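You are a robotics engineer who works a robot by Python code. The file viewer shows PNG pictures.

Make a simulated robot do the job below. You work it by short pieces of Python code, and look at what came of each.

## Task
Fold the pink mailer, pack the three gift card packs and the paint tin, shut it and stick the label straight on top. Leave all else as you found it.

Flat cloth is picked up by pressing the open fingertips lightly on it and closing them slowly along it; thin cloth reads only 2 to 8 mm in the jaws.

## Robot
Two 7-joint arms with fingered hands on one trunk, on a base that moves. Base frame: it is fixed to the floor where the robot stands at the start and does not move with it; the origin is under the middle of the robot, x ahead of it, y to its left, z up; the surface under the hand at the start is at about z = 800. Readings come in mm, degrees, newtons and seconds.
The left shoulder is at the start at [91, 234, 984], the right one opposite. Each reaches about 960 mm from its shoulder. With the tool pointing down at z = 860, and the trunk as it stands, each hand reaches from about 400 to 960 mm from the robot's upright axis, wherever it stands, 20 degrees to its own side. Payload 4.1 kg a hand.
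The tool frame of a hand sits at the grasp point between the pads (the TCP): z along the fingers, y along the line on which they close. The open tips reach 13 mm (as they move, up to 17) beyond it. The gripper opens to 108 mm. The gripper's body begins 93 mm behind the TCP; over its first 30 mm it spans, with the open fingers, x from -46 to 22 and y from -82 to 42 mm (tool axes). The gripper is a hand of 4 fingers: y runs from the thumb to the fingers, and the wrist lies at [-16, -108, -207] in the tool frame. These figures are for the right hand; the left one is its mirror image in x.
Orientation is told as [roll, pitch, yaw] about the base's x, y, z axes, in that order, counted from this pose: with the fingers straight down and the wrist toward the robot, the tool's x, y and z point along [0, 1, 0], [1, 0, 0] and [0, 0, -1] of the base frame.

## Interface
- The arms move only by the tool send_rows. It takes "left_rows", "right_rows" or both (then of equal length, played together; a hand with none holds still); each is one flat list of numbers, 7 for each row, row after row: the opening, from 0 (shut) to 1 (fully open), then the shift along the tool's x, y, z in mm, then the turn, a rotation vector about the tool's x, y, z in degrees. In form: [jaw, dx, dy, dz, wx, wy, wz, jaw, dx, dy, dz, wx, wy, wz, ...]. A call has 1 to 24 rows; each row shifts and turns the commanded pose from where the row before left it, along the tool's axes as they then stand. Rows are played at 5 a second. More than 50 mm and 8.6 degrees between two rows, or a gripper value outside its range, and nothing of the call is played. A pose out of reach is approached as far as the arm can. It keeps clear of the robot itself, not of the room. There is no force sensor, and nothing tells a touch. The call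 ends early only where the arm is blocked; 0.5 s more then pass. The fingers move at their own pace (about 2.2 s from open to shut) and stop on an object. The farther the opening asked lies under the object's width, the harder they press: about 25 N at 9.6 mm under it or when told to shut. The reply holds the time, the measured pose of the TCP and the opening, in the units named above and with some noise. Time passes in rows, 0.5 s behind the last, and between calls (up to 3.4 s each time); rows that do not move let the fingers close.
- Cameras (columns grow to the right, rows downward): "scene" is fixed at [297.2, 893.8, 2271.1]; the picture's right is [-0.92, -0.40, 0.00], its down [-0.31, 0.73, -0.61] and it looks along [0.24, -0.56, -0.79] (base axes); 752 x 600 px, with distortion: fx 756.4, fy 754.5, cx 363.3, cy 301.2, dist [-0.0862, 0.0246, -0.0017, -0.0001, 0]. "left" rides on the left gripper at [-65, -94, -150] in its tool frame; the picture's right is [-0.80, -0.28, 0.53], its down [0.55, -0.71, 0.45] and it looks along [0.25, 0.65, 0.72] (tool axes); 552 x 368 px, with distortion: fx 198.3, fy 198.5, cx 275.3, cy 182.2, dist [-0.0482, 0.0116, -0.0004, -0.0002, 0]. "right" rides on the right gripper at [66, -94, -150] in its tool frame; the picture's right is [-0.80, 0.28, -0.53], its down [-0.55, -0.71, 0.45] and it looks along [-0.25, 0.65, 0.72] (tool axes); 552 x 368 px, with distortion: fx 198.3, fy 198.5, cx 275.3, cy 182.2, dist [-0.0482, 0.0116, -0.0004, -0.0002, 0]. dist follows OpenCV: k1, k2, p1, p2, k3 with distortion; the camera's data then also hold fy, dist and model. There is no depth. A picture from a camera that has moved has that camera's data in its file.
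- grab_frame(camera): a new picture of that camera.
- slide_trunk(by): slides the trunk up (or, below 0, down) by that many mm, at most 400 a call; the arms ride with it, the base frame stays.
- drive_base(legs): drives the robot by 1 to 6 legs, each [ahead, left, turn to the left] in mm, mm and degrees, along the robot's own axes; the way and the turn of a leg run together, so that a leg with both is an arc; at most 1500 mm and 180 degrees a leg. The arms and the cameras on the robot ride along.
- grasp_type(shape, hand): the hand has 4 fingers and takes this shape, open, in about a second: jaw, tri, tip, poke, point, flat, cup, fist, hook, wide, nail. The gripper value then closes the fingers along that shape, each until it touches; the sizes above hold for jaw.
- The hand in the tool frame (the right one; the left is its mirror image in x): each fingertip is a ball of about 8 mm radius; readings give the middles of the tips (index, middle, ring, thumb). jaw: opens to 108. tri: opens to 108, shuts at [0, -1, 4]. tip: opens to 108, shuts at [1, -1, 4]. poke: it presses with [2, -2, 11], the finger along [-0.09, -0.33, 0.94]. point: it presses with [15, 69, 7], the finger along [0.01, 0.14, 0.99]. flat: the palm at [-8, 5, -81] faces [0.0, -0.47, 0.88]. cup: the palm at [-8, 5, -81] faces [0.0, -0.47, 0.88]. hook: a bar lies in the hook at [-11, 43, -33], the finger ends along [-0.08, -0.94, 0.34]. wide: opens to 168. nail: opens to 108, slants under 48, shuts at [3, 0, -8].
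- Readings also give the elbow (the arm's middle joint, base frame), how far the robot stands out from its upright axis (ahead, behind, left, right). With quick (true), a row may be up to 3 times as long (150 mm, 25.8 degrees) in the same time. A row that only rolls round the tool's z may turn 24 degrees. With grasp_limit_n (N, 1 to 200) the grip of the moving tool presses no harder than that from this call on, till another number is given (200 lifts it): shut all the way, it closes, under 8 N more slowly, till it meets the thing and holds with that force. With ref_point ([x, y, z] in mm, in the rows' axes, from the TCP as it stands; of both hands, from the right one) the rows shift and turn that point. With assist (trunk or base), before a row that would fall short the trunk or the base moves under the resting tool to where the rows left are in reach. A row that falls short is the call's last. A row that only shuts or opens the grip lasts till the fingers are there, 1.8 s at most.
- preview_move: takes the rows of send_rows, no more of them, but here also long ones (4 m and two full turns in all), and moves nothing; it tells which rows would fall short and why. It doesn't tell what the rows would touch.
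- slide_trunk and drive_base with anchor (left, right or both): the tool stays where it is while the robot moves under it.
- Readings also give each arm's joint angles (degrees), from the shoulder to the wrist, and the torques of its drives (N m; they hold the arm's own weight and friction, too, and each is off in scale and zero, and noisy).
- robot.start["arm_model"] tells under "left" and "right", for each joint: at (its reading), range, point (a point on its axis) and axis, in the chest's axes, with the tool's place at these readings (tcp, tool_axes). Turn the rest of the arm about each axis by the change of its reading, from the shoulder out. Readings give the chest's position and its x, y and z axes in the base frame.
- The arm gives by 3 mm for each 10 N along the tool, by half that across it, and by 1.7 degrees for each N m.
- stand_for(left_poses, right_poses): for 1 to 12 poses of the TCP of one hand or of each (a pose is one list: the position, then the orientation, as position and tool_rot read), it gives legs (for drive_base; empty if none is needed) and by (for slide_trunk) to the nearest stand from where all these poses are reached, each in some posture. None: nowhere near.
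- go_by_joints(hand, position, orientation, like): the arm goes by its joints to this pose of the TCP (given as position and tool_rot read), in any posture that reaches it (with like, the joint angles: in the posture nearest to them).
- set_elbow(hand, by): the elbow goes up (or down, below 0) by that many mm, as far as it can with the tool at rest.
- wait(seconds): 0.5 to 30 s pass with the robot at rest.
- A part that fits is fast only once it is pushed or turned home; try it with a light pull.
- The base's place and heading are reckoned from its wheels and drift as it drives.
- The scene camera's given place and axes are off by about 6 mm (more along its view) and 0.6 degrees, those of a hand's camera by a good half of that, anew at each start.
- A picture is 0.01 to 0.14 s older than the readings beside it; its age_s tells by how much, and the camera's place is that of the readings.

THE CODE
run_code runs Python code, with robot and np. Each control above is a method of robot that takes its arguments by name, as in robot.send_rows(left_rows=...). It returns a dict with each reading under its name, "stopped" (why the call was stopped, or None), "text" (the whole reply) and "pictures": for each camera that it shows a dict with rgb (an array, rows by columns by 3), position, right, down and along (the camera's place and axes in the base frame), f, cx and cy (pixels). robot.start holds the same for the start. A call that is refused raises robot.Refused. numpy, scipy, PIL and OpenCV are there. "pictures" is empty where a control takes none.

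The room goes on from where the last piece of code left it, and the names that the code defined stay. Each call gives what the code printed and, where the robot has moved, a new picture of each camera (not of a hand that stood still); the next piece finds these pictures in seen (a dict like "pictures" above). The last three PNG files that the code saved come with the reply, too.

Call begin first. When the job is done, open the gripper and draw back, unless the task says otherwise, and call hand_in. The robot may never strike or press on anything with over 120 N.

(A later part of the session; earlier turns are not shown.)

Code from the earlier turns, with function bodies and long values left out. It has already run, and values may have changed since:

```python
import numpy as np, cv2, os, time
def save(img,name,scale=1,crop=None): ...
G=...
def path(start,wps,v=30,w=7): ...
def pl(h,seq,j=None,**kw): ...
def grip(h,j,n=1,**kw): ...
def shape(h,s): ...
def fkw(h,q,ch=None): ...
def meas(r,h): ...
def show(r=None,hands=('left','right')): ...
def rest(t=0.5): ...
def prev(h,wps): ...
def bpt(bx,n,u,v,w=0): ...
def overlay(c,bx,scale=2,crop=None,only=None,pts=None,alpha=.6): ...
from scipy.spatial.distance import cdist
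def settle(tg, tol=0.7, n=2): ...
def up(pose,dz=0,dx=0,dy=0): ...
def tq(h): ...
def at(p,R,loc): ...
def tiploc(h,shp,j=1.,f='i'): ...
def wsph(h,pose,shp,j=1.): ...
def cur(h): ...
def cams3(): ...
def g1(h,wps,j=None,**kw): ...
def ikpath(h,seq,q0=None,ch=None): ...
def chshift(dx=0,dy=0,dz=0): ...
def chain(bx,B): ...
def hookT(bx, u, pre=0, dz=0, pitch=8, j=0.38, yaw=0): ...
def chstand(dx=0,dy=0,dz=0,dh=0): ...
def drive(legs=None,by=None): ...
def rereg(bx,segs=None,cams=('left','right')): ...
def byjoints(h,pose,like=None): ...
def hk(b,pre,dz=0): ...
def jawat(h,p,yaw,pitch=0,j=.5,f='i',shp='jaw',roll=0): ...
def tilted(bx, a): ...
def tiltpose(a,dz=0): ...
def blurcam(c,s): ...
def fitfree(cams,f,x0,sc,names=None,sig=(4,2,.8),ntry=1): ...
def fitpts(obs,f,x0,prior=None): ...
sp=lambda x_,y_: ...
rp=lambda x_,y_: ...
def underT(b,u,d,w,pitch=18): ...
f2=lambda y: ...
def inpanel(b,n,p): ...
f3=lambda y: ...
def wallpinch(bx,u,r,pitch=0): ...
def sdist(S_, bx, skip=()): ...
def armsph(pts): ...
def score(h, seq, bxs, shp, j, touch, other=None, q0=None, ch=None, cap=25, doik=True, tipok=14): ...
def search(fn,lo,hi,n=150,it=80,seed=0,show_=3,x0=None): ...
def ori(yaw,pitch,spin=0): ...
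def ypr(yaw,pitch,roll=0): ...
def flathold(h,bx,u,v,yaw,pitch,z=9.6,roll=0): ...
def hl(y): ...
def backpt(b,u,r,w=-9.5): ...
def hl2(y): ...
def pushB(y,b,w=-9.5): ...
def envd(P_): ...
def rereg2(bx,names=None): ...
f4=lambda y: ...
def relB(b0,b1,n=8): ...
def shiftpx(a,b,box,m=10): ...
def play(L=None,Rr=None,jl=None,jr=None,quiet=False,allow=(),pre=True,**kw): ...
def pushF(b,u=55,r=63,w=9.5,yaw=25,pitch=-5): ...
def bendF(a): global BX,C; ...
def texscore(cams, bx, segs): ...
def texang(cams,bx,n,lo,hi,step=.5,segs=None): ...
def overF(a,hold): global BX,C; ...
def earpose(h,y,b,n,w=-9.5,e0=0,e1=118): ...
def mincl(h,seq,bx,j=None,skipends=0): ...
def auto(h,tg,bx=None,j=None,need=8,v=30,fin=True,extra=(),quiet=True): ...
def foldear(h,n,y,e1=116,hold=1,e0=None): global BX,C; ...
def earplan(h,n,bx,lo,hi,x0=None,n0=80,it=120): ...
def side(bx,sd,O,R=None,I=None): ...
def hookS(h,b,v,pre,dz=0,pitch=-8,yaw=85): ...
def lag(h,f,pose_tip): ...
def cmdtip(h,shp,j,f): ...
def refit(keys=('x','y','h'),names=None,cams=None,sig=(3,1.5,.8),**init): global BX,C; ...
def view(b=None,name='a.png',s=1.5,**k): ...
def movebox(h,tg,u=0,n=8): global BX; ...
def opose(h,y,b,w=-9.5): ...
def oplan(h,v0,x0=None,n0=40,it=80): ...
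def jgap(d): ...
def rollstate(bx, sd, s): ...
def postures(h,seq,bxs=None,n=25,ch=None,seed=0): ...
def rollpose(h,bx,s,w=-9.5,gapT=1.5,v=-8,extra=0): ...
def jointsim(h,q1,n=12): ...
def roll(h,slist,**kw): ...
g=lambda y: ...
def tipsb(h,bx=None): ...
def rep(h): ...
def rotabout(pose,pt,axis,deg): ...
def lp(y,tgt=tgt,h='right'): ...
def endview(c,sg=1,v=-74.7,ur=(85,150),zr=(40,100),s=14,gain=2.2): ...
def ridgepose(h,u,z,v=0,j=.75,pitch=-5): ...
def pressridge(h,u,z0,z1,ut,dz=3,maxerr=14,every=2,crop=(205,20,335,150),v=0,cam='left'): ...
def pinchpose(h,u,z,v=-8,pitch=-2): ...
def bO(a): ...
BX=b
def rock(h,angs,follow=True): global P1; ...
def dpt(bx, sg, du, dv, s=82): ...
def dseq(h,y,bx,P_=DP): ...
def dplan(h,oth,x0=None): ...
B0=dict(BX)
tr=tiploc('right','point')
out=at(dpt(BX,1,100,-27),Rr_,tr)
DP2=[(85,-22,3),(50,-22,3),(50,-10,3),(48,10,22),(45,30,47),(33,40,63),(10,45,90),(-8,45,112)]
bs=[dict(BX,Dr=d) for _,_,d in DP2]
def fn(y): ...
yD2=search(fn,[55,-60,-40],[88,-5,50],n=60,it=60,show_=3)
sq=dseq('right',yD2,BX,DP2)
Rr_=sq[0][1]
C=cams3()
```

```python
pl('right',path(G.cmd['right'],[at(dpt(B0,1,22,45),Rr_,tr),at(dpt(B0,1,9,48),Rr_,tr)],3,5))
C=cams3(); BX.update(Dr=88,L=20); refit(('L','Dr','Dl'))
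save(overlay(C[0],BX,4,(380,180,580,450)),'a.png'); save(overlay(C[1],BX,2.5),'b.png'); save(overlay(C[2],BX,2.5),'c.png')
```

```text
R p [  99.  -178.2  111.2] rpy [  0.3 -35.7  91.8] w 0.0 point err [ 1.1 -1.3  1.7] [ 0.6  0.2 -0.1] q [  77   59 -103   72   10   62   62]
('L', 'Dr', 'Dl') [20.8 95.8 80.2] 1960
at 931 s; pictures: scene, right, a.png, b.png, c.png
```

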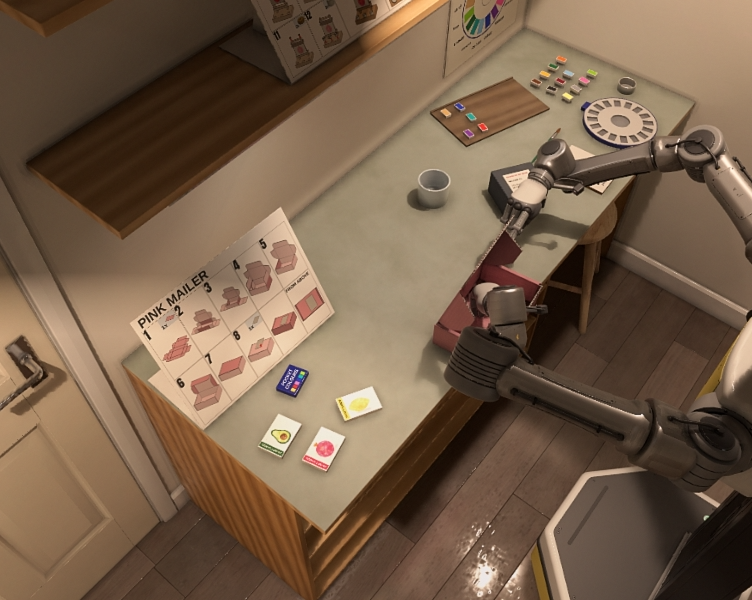

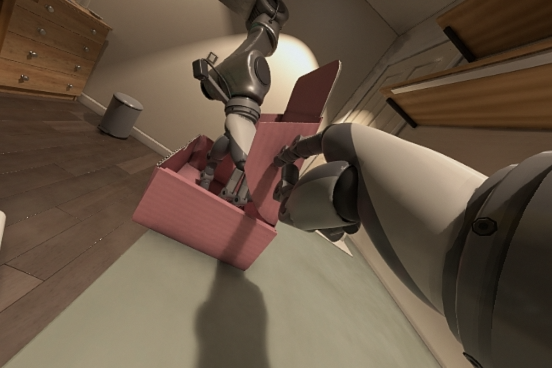

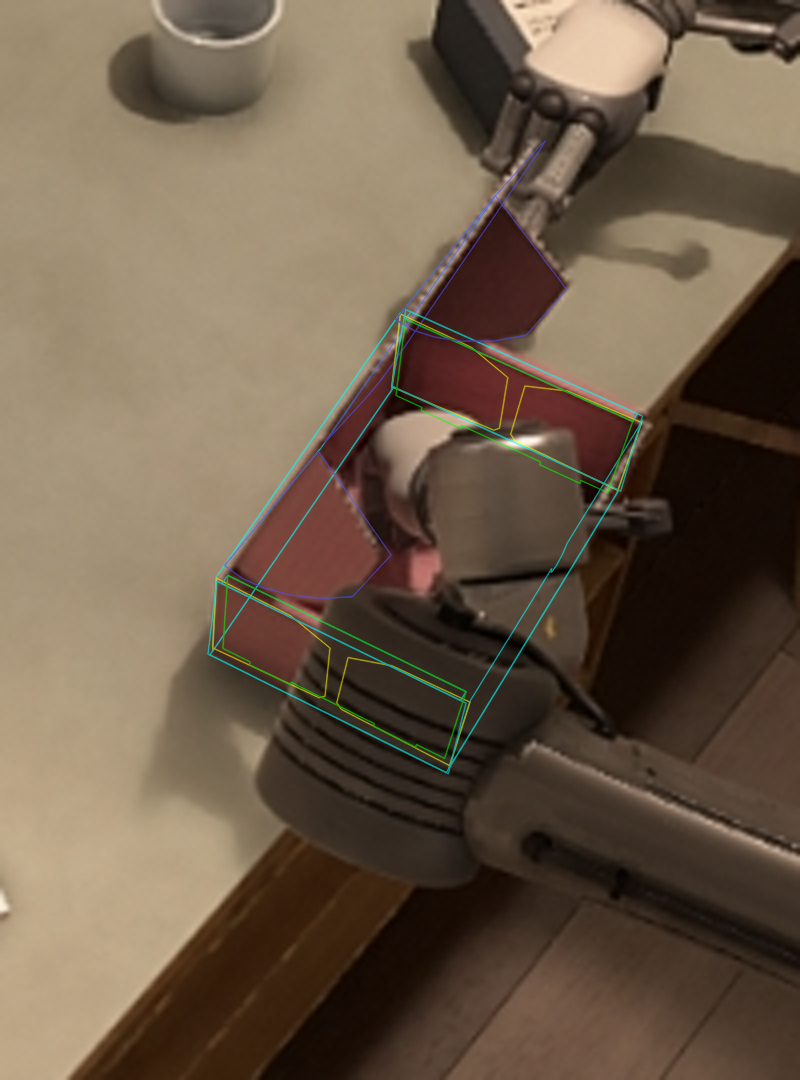

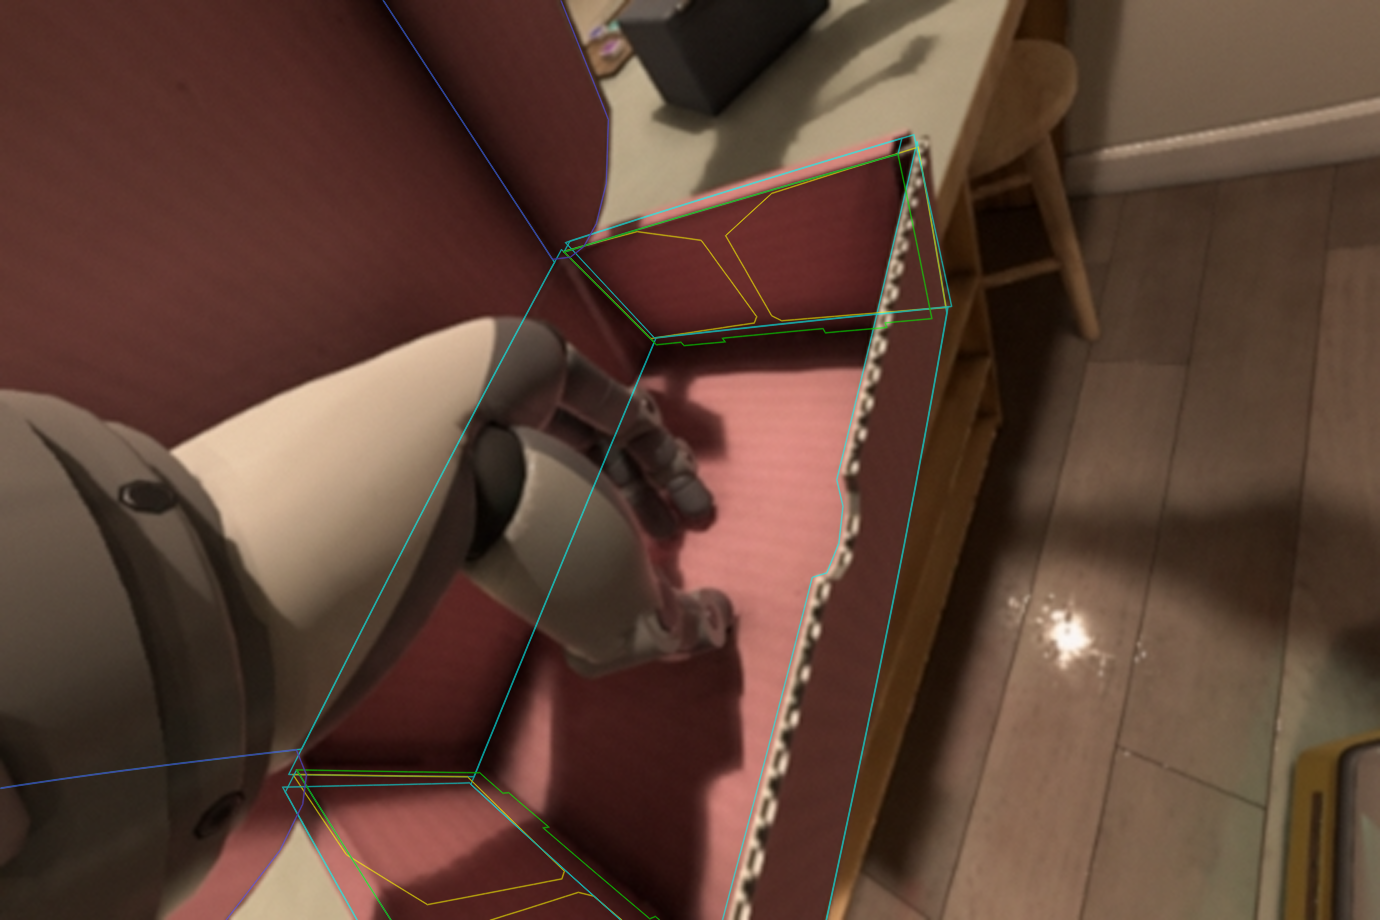

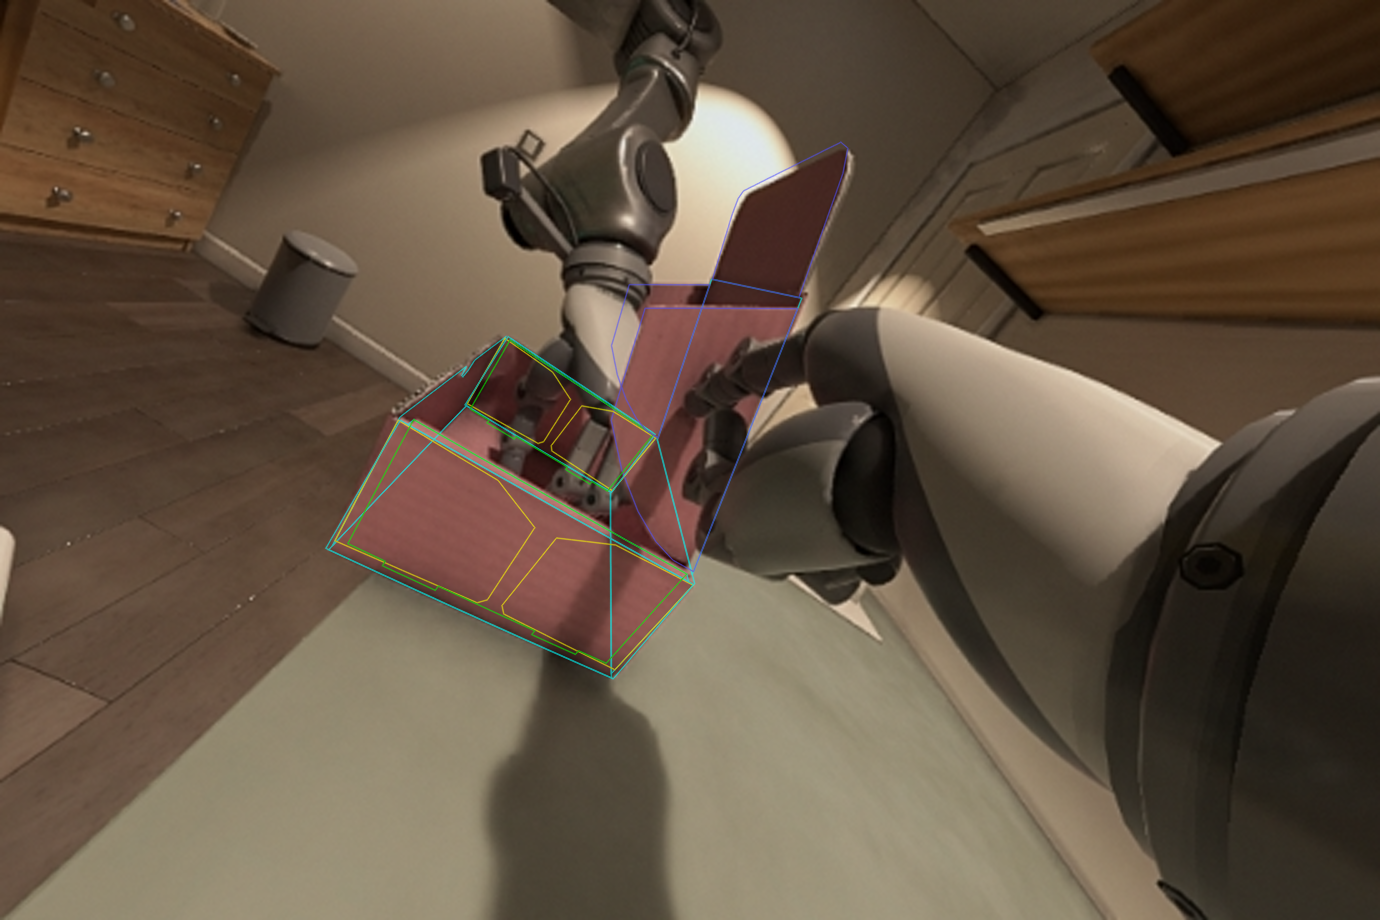

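```python
pl('right',path(G.cmd['right'],[at(dpt(B0,1,-3,45),Rr_,tr)],3,5))
C=cams3(); BX.update(Dr=112,L=16); refit(('L','Dr','Dl'))
pl('right',path(G.cmd['right'],[at(dpt(B0,1,28,43),Rr_,tr),at(dpt(B0,1,75,55),Rr_,tr)],8,5)); rest(2)
C=cams3(); BX.update(Dr=80,L=14); refit(('L','Dr','Dl','T'))
save(overlay(C[0],BX,4,(380,180,580,450)),'a.png'); save(overlay(C[2],BX,2.5),'c.png')
```

```text
R p [  99.7 -164.6  111. ] rpy [  0.3 -35.8  92. ] w 0.0 point err [ 0.4 -0.   1.1] [0.7 0.2 0.1] q [  77   58 -103   72   10   61   63]
('L', 'Dr', 'Dl') [ 15.4 109.1  75.7] 1983
R p [ 100.1 -241.9  109.5] rpy [  0.3 -35.6  91.9] w 103.8 point err [0.5 1.3 0.9] [ 0.5  0.2 -0. ] q [  77   62 -107   66   12   71   61]
('L', 'Dr', 'Dl', 'T') [12.6 75.7 75.3  4.6] 2002
at 937 s; pictures: scene, right, a.png, c.png
```

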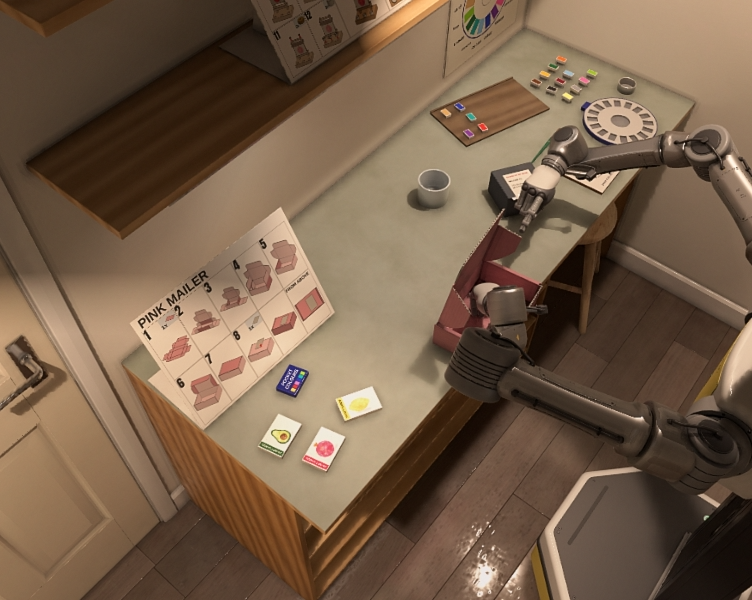

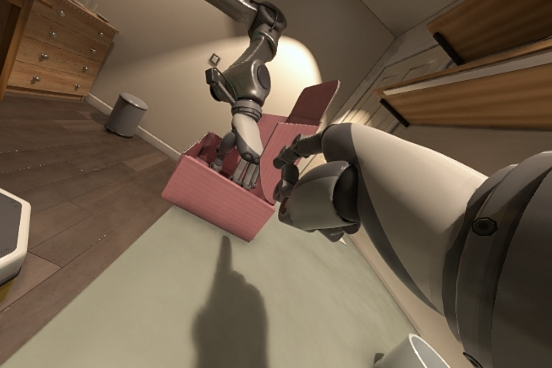

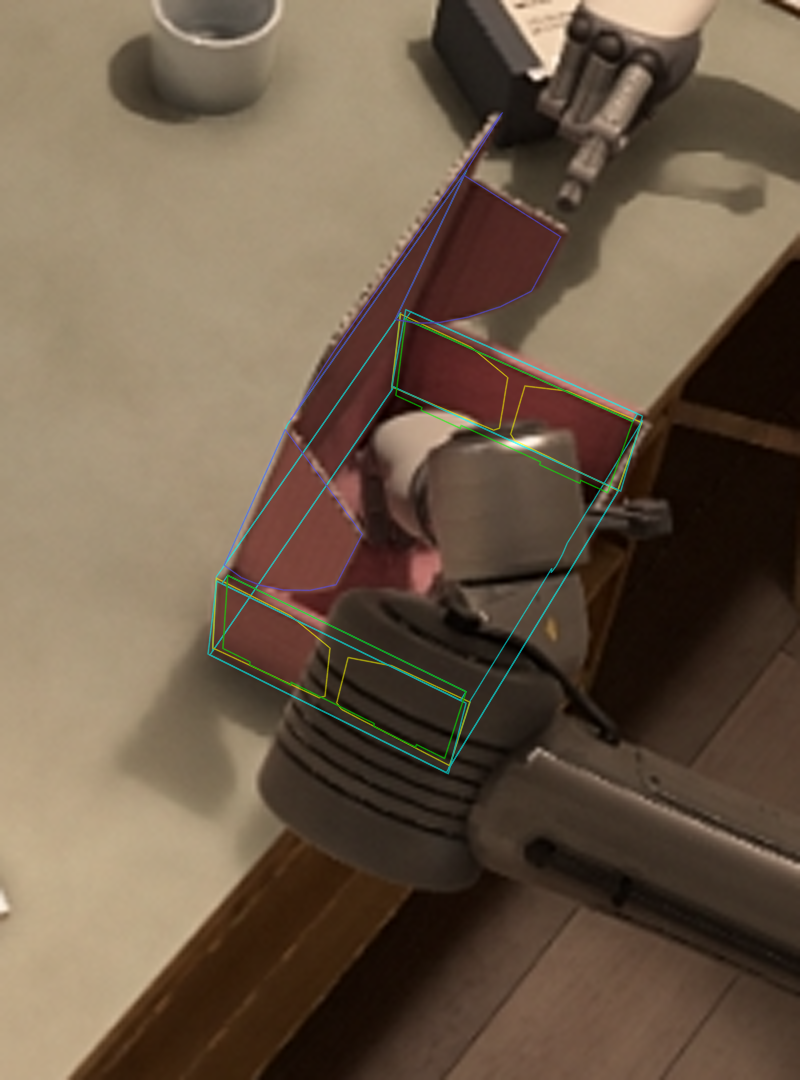

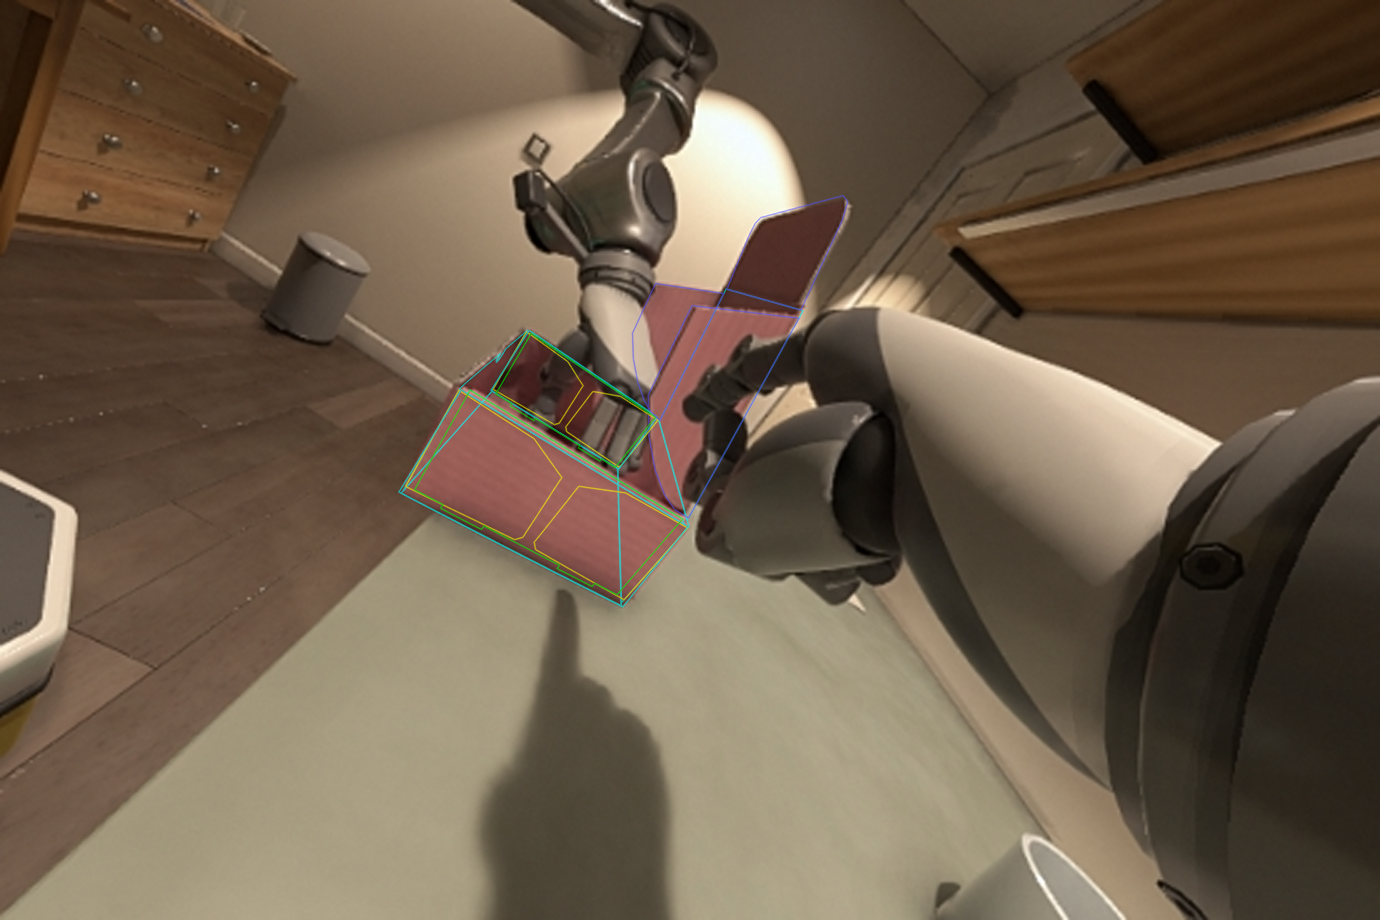

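```python
g1('right',up(G.cmd['right'],50,-60,-10),quiet=True); shape('right','jaw')
TS=[(12.6,4.6),(7,22),(5,45),(5,70),(5,92)]
def tpose(y,L,T,k,r=52,bx=None):
    b=dict(bx or BX,L=L,T=T); p=bpt(b,'T',y[0],299.8+r,0)
    return at(p,ypr(b['h']+y[1],y[2]+(y[3]-y[2])*k,0),np.array([0,0,3.])),b
def tseq(y): 
    o=[tpose(y,L,T,(T-4.6)/87.4) for L,T in TS]; return [a for a,_ in o],[b for _,b in o]
def fn(y):
    s_,bs=tseq(y)
    sc=score('right',s_,bs,'jaw',0.02,{'T':'imrt'},other=cur('left'),q0=G.last['right_joint angles'],cap=12,tipok=30)
    return (sc[0]-.05*abs(y[1])-.02*abs(y[0]),sc[1])
yT=search(fn,[20,-3,-35,-90],[75,8,-10,-60],n=40,it=40,show_=2)
s_,bs=tseq(yT)
print(score('left',[G.cmd['left']]*5,bs,'jaw',.3,{'base':'imrt','table':'imrt'},doik=False,tipok=40), [round(float(d.min()),1) for d in [sdist(armsph(fkw('left',G.last['left_joint angles'])[2]),b)['T'] for b in bs]])
apT=(s_[0][0]-s_[0][1][:,2]*45,s_[0][1]); print(prev('right',[apT]+s_)[:300], apT[0])
```

```text
11.5 T-t@4 [ 20.    0.1 -11.8 -61.8]
11.5 T-t@4 [ 20.    0.9 -23.7 -60.9]
(23.61257955541243, 'T-body@4') [61.1, 65.4, 45.8, 22.9, 17.9]
every row is in reach [ 77.4 -25.4 318.8]
at 941 s; pictures: scene, right
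```

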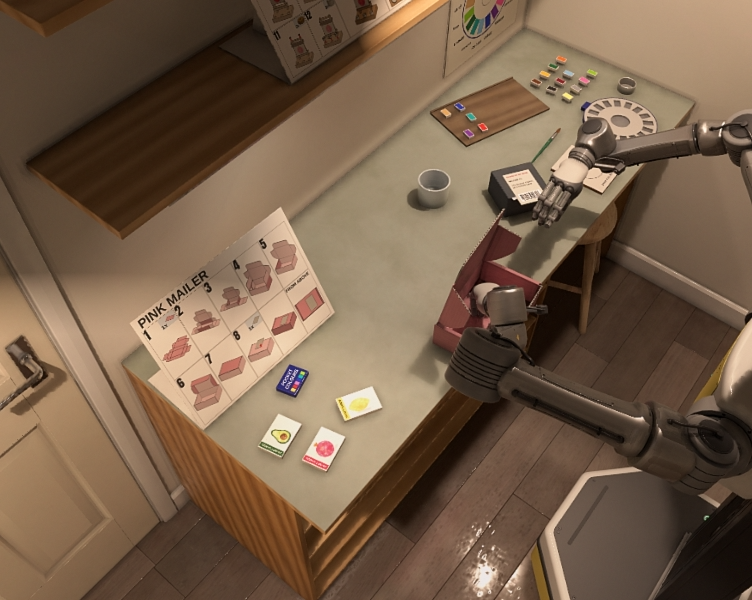

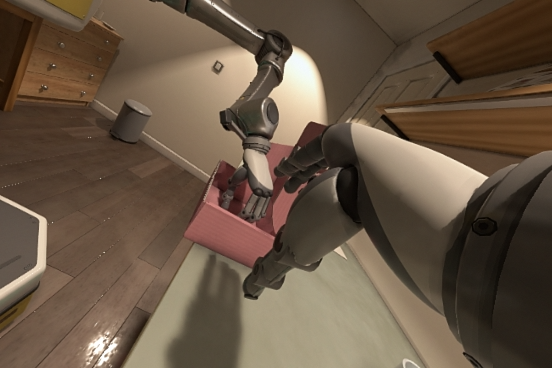

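```python
def armclear(h,seq,shp,j):
    o='left' if h=='right' else 'right'
    A_=np.vstack([armsph(fkw(o,G.last[o+'_joint angles'])[2]),wsph(*cur(o))[0]]); out=[]
    for po,(q,e,m,pts) in zip(seq,ikpath(h,seq)):
        S_=np.vstack([wsph(h,po,shp,j)[0],armsph(pts)[3:]])
        out.append(round(float((cdist(S_[:,:3],A_[:,:3])-S_[:,3:4]-A_[:,3]).min())))
    return out
for y in ([20,0,-20,-65],[50,0,-20,-70],[60,5,-20,-70],[65,3,-20,-72]):
    s_,bs=tseq(y); apT=(s_[0][0]-s_[0][1][:,2]*45,s_[0][1])
    print(y,armclear('right',[apT]+s_,'jaw',.3),score('right',s_,bs,'jaw',0.02,{'T':'imrt'},other=cur('left'),q0=G.last['right_joint angles'],cap=30,tipok=35),prev('right',[apT]+s_)[:100])
```

```text
[20, 0, -20, -65] [94, 79, 71, 47, 29, 15] (4.764001512106454, 'hand@4') every row is in reach
[50, 0, -20, -70] [117, 103, 84, 58, 44, 4] (-106.35568743139714, 'hand@4') every row is in reach
[60, 5, -20, -70] [128, 115, 98, 77, 59, 20] (10.230816853684715, 'hand@4') every row is in reach
[65, 3, -20, -72] [131, 116, 97, 74, 54, 15] (5.044574159835541, 'hand@4') every row is in reach
at 941 s; pictures: scene
```

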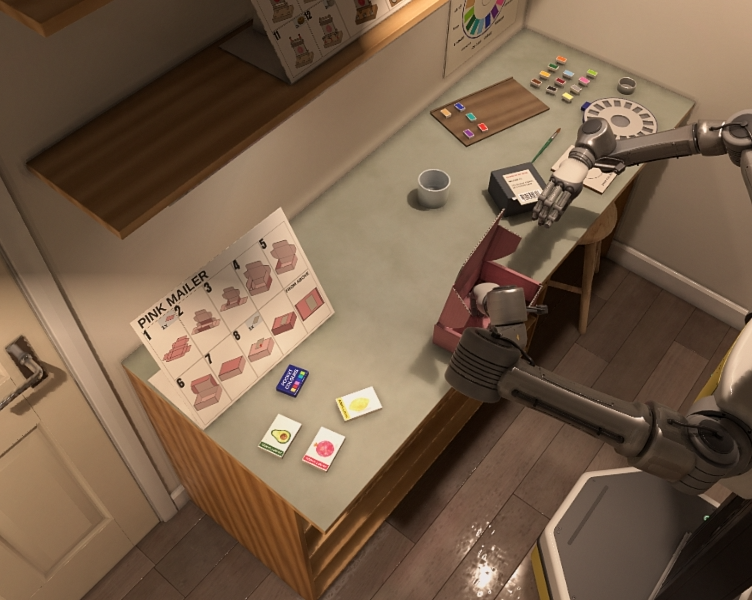

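```python
yT=[60,5,-20,-62]; s_,bs=tseq(yT); apT=(s_[0][0]-s_[0][1][:,2]*50,s_[0][1])
print(armclear('right',[apT]+s_,'jaw',.3))
grip('right',.4,quiet=True)
auto('right',apT,j=.4,quiet=False)
C=cams3(); refit(('L','T'))
save(overlay(C[2],BX,2.5),'c.png')
```

```text
[129, 115, 101, 81, 68, 35]
R p [ 74.1 -70.3 321.7] rpy [ -0.1 -20.2  12.5] w 43.9 jaw err [0. 0. 0.] [0. 0. 0.] q [ 132   58 -122  126   46  -47  109]
('L', 'T') [13.6 -1. ] 1777
at 948 s; pictures: scene, right, c.png
```

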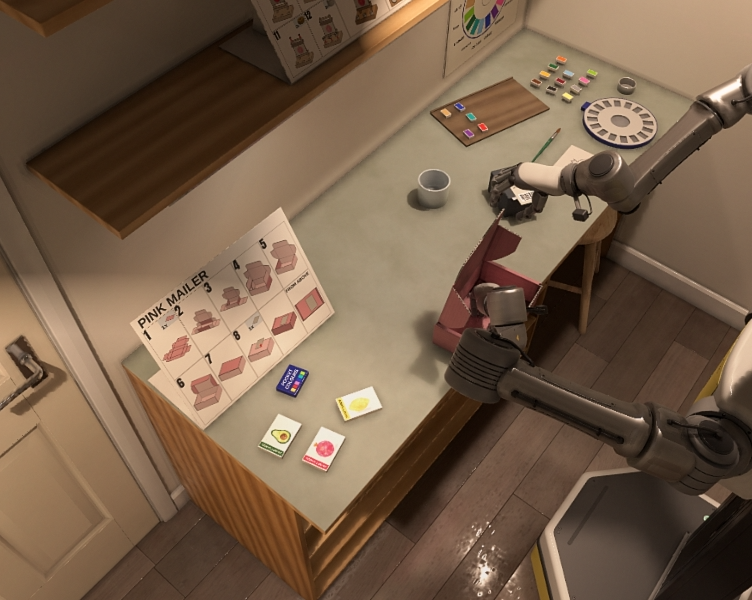

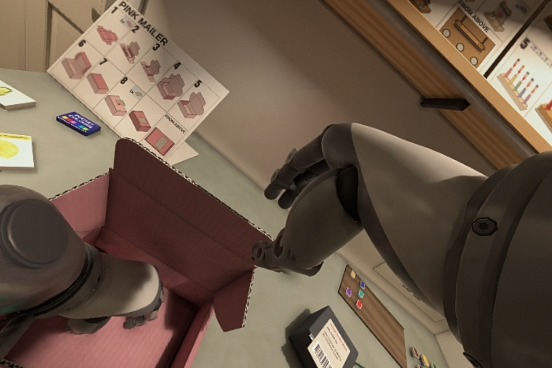

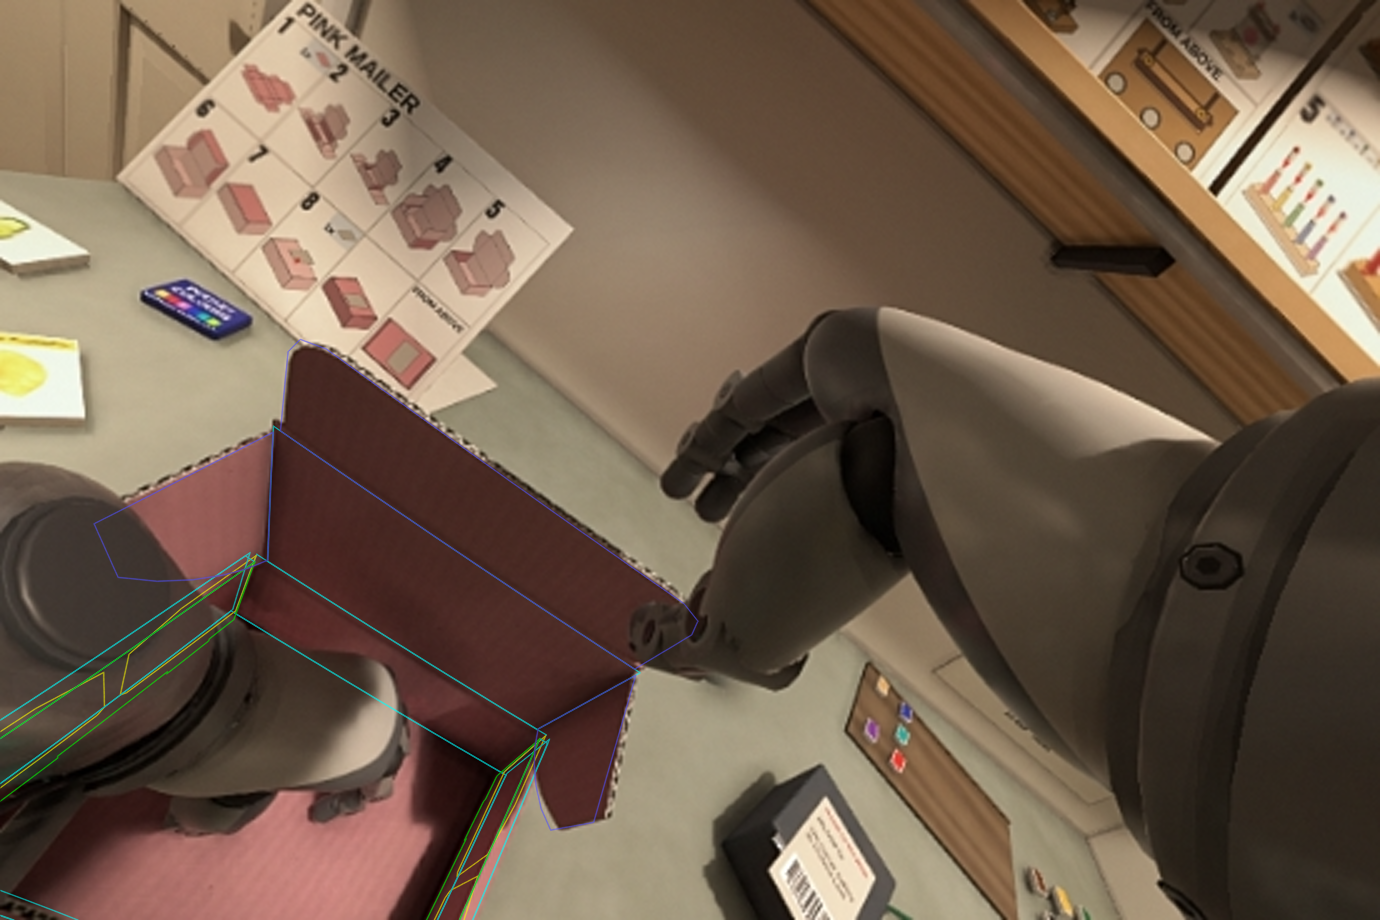

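```python
BX.update(L=13,T=2)
def tp(L,T): return tpose(yT,L,T,(T-2)/90.,r=53)[0]
pl('right',path(G.cmd['right'],[tp(13,2)],12,5),quiet=True); settle({'right':tp(13,2)})
grip('right',0.0,quiet=True); rep('right')
pl('right',path(G.cmd['right'],[tp(19,11),tp(18,25),tp(14,38),tp(10,52)],4,2)); rep('right')
C=cams3(); BX.update(L=11,T=48); refit(('L','T'))
save(overlay(C[0],BX,4,(380,150,580,420)),'a.png'); save(overlay(C[2],BX,2.5),'c.png')
```

```text
j 0.00 w 0.0 err [-0.  -0.2  0. ] [ 0.1  0.  -0.1] tips u,z [(51.5, 270.8), (69.5, 270.6), (88.8, 273.2), (60.6, 266.5)]
R p [ 60.3 -68.  260.6] rpy [  0.  -43.7  11.9] w 0.0 jaw err [-4.4 -0.4  9. ] [ 0.1 -0.4 -0.5] q [ 112   56 -122  134    0  -75  131]
j 0.00 w 0.0 err [-4.4 -0.4  9. ] [ 0.1 -0.4 -0.5] tips u,z [(50.0, 257.6), (67.8, 258.8), (88.1, 260.5), (60.0, 249.4)]
('L', 'T') [17.5 27.3] 1604
at 957 s; pictures: scene, right, a.png, c.png
```

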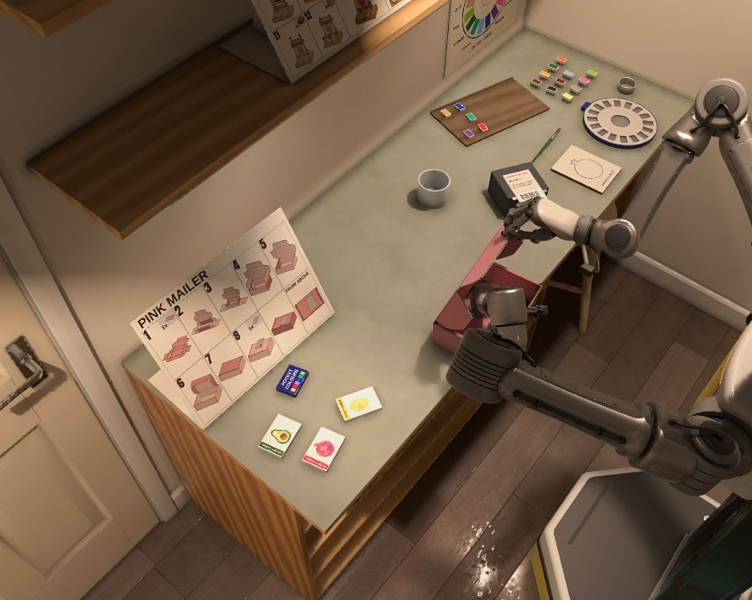

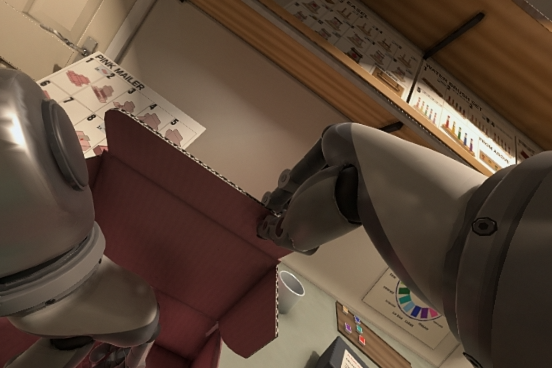

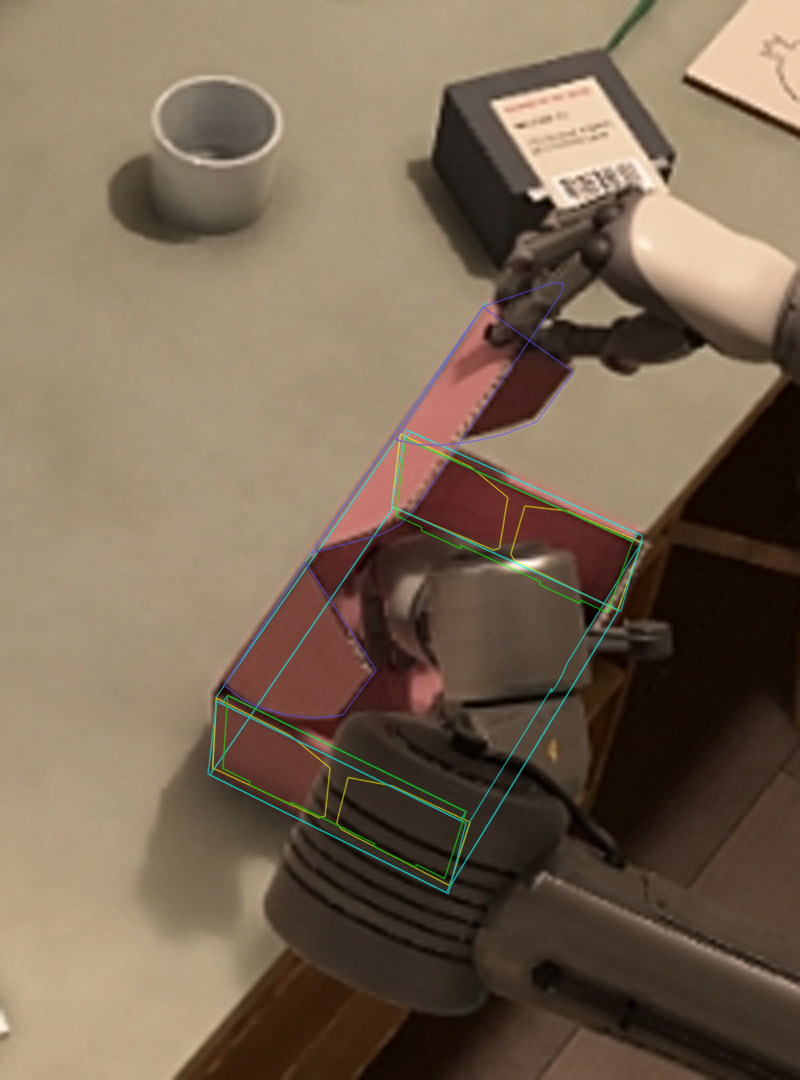

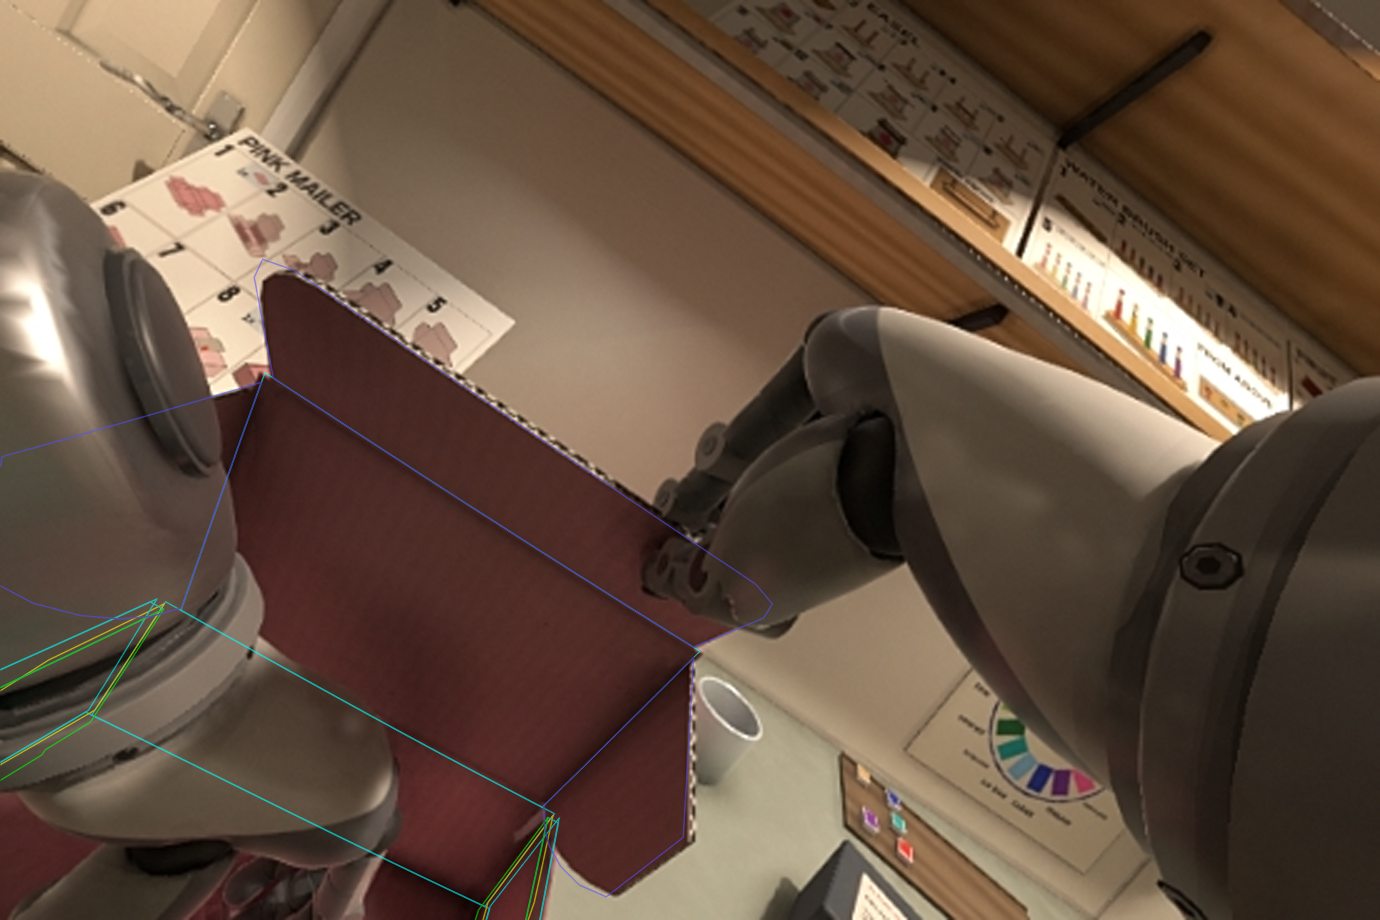

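```python
pl('right',path(G.cmd['right'],[tp(6,56),tp(5,66)],3,2),quiet=True); rep('right')
pl('right',path(G.cmd['right'],[tp(4,78),tp(4,88)],3,2),quiet=True); rep('right')
C=cams3(); BX.update(L=6,T=84); refit(('x','y','h','B','L','T'))
save(overlay(C[0],BX,4,(380,150,580,420)),'a.png'); save(overlay(C[2],BX,2.5),'c.png')
```

```text
j 0.00 w 0.0 err [-2.8 -1.4  4.9] [ 0.1 -0.4 -0.6] tips u,z [(52.0, 248.3), (69.8, 248.7), (89.2, 249.9), (60.9, 239.2)]
j 0.00 w 0.0 err [-1.6 -0.5  7.5] [ 0.5 -1.2 -0.1] tips u,z [(51.2, 232.8), (70.7, 234.0), (87.2, 234.2), (60.1, 221.7)]
('x', 'y', 'h', 'B', 'L', 'T') [45.5 -9.1  7.1 85.6 10.  83.6] 1376
at 961 s; pictures: scene, right, a.png, c.png
```

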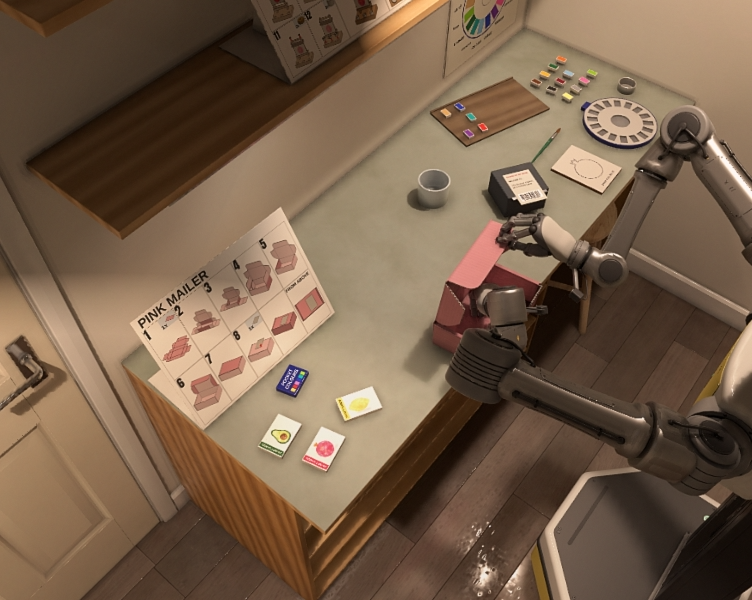

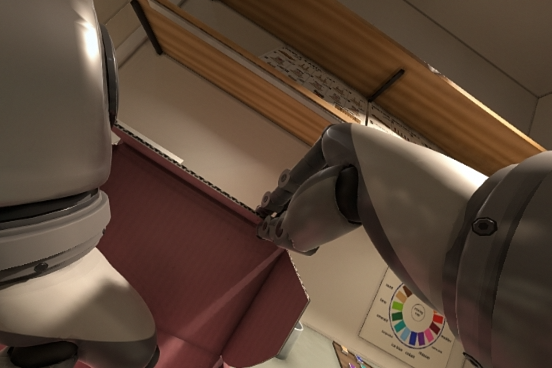

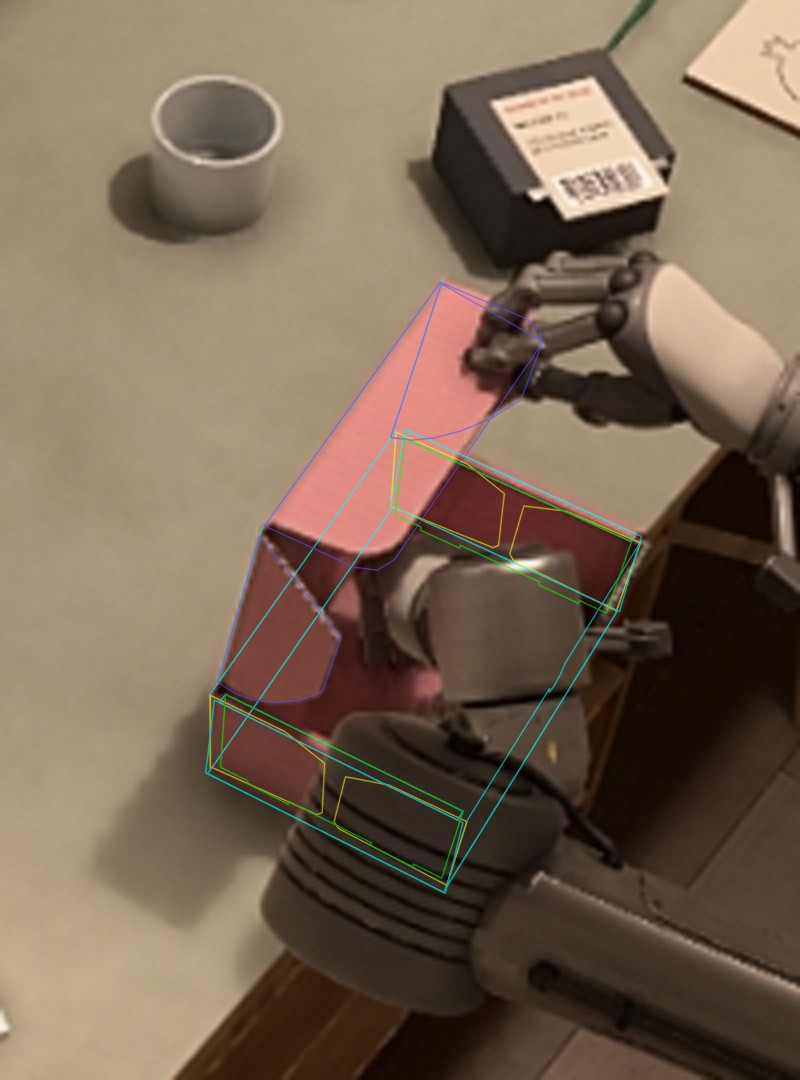

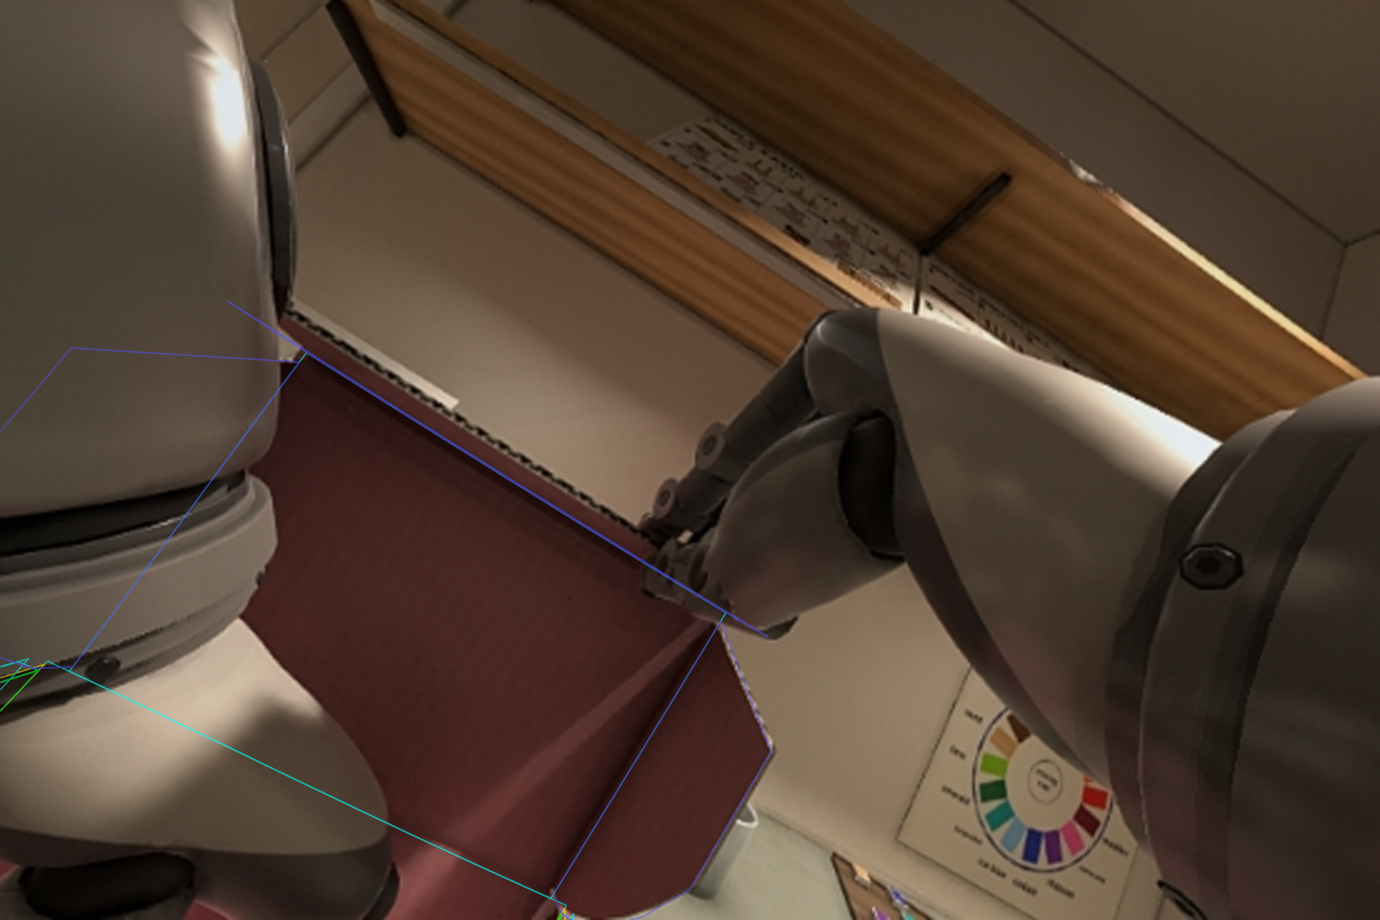

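```python
pl('right',path(G.cmd['right'],[tpose(yT,3,98,1.05,r=53)[0]],3,2),quiet=True); rest(.5); rep('right')
t1=np.mean([np.array(rest(.5)['right_joint torques']) if 'right_joint torques' in G.last else tq('right') for _ in range(1)],0); q1=np.array(G.last['right_joint angles']); pm=meas(G.last,'right')
C1=cams3()
print([k for k in G.last if 'torq' in k])
# let the flap come back while the jaw opens
pl('right',path(G.cmd['right'],[tpose(yT,6,72,.9,r=53)[0]],5,3),.45,quiet=True)
pl('right',path(G.cmd['right'],[tpose(yT,8,58,.75,r=60)[0],tpose(yT,8,58,.75,r=110)[0]],12,4),.5,quiet=True); rest(1.5)
t2=tq('right'); print(t1,t2)
C=cams3(); BX.update(L=9,T=55,B=86.5); refit(('B','L','T','Dl','Dr'))
save(overlay(C[0],BX,4,(380,150,580,420)),'a.png'); save(overlay(C[2],BX,2.5),'c.png'); save(overlay(C1[0],dict(BX,B=85.6,L=9,T=85),4,(380,150,580,420)),'b.png')
```

```text
j 0.00 w 0.0 err [-1.5 -1.3  9. ] [ 0.5 -1.6 -0.5] tips u,z [(52.1, 228.0), (69.2, 229.5), (89.5, 229.0), (61.0, 216.9)]
['left_joint torques', 'right_joint torques']
[11.3 -0.9  2.1  2.   1.4  3.5  0.1] [16.9  3.   7.1 -1.1 -1.1 -0.5  0. ]
('B', 'L', 'T', 'Dl', 'Dr') [86.   7.  60.8 70.9 73.4] 1579
at 968 s; pictures: scene, right, a.png, c.png, b.png
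```

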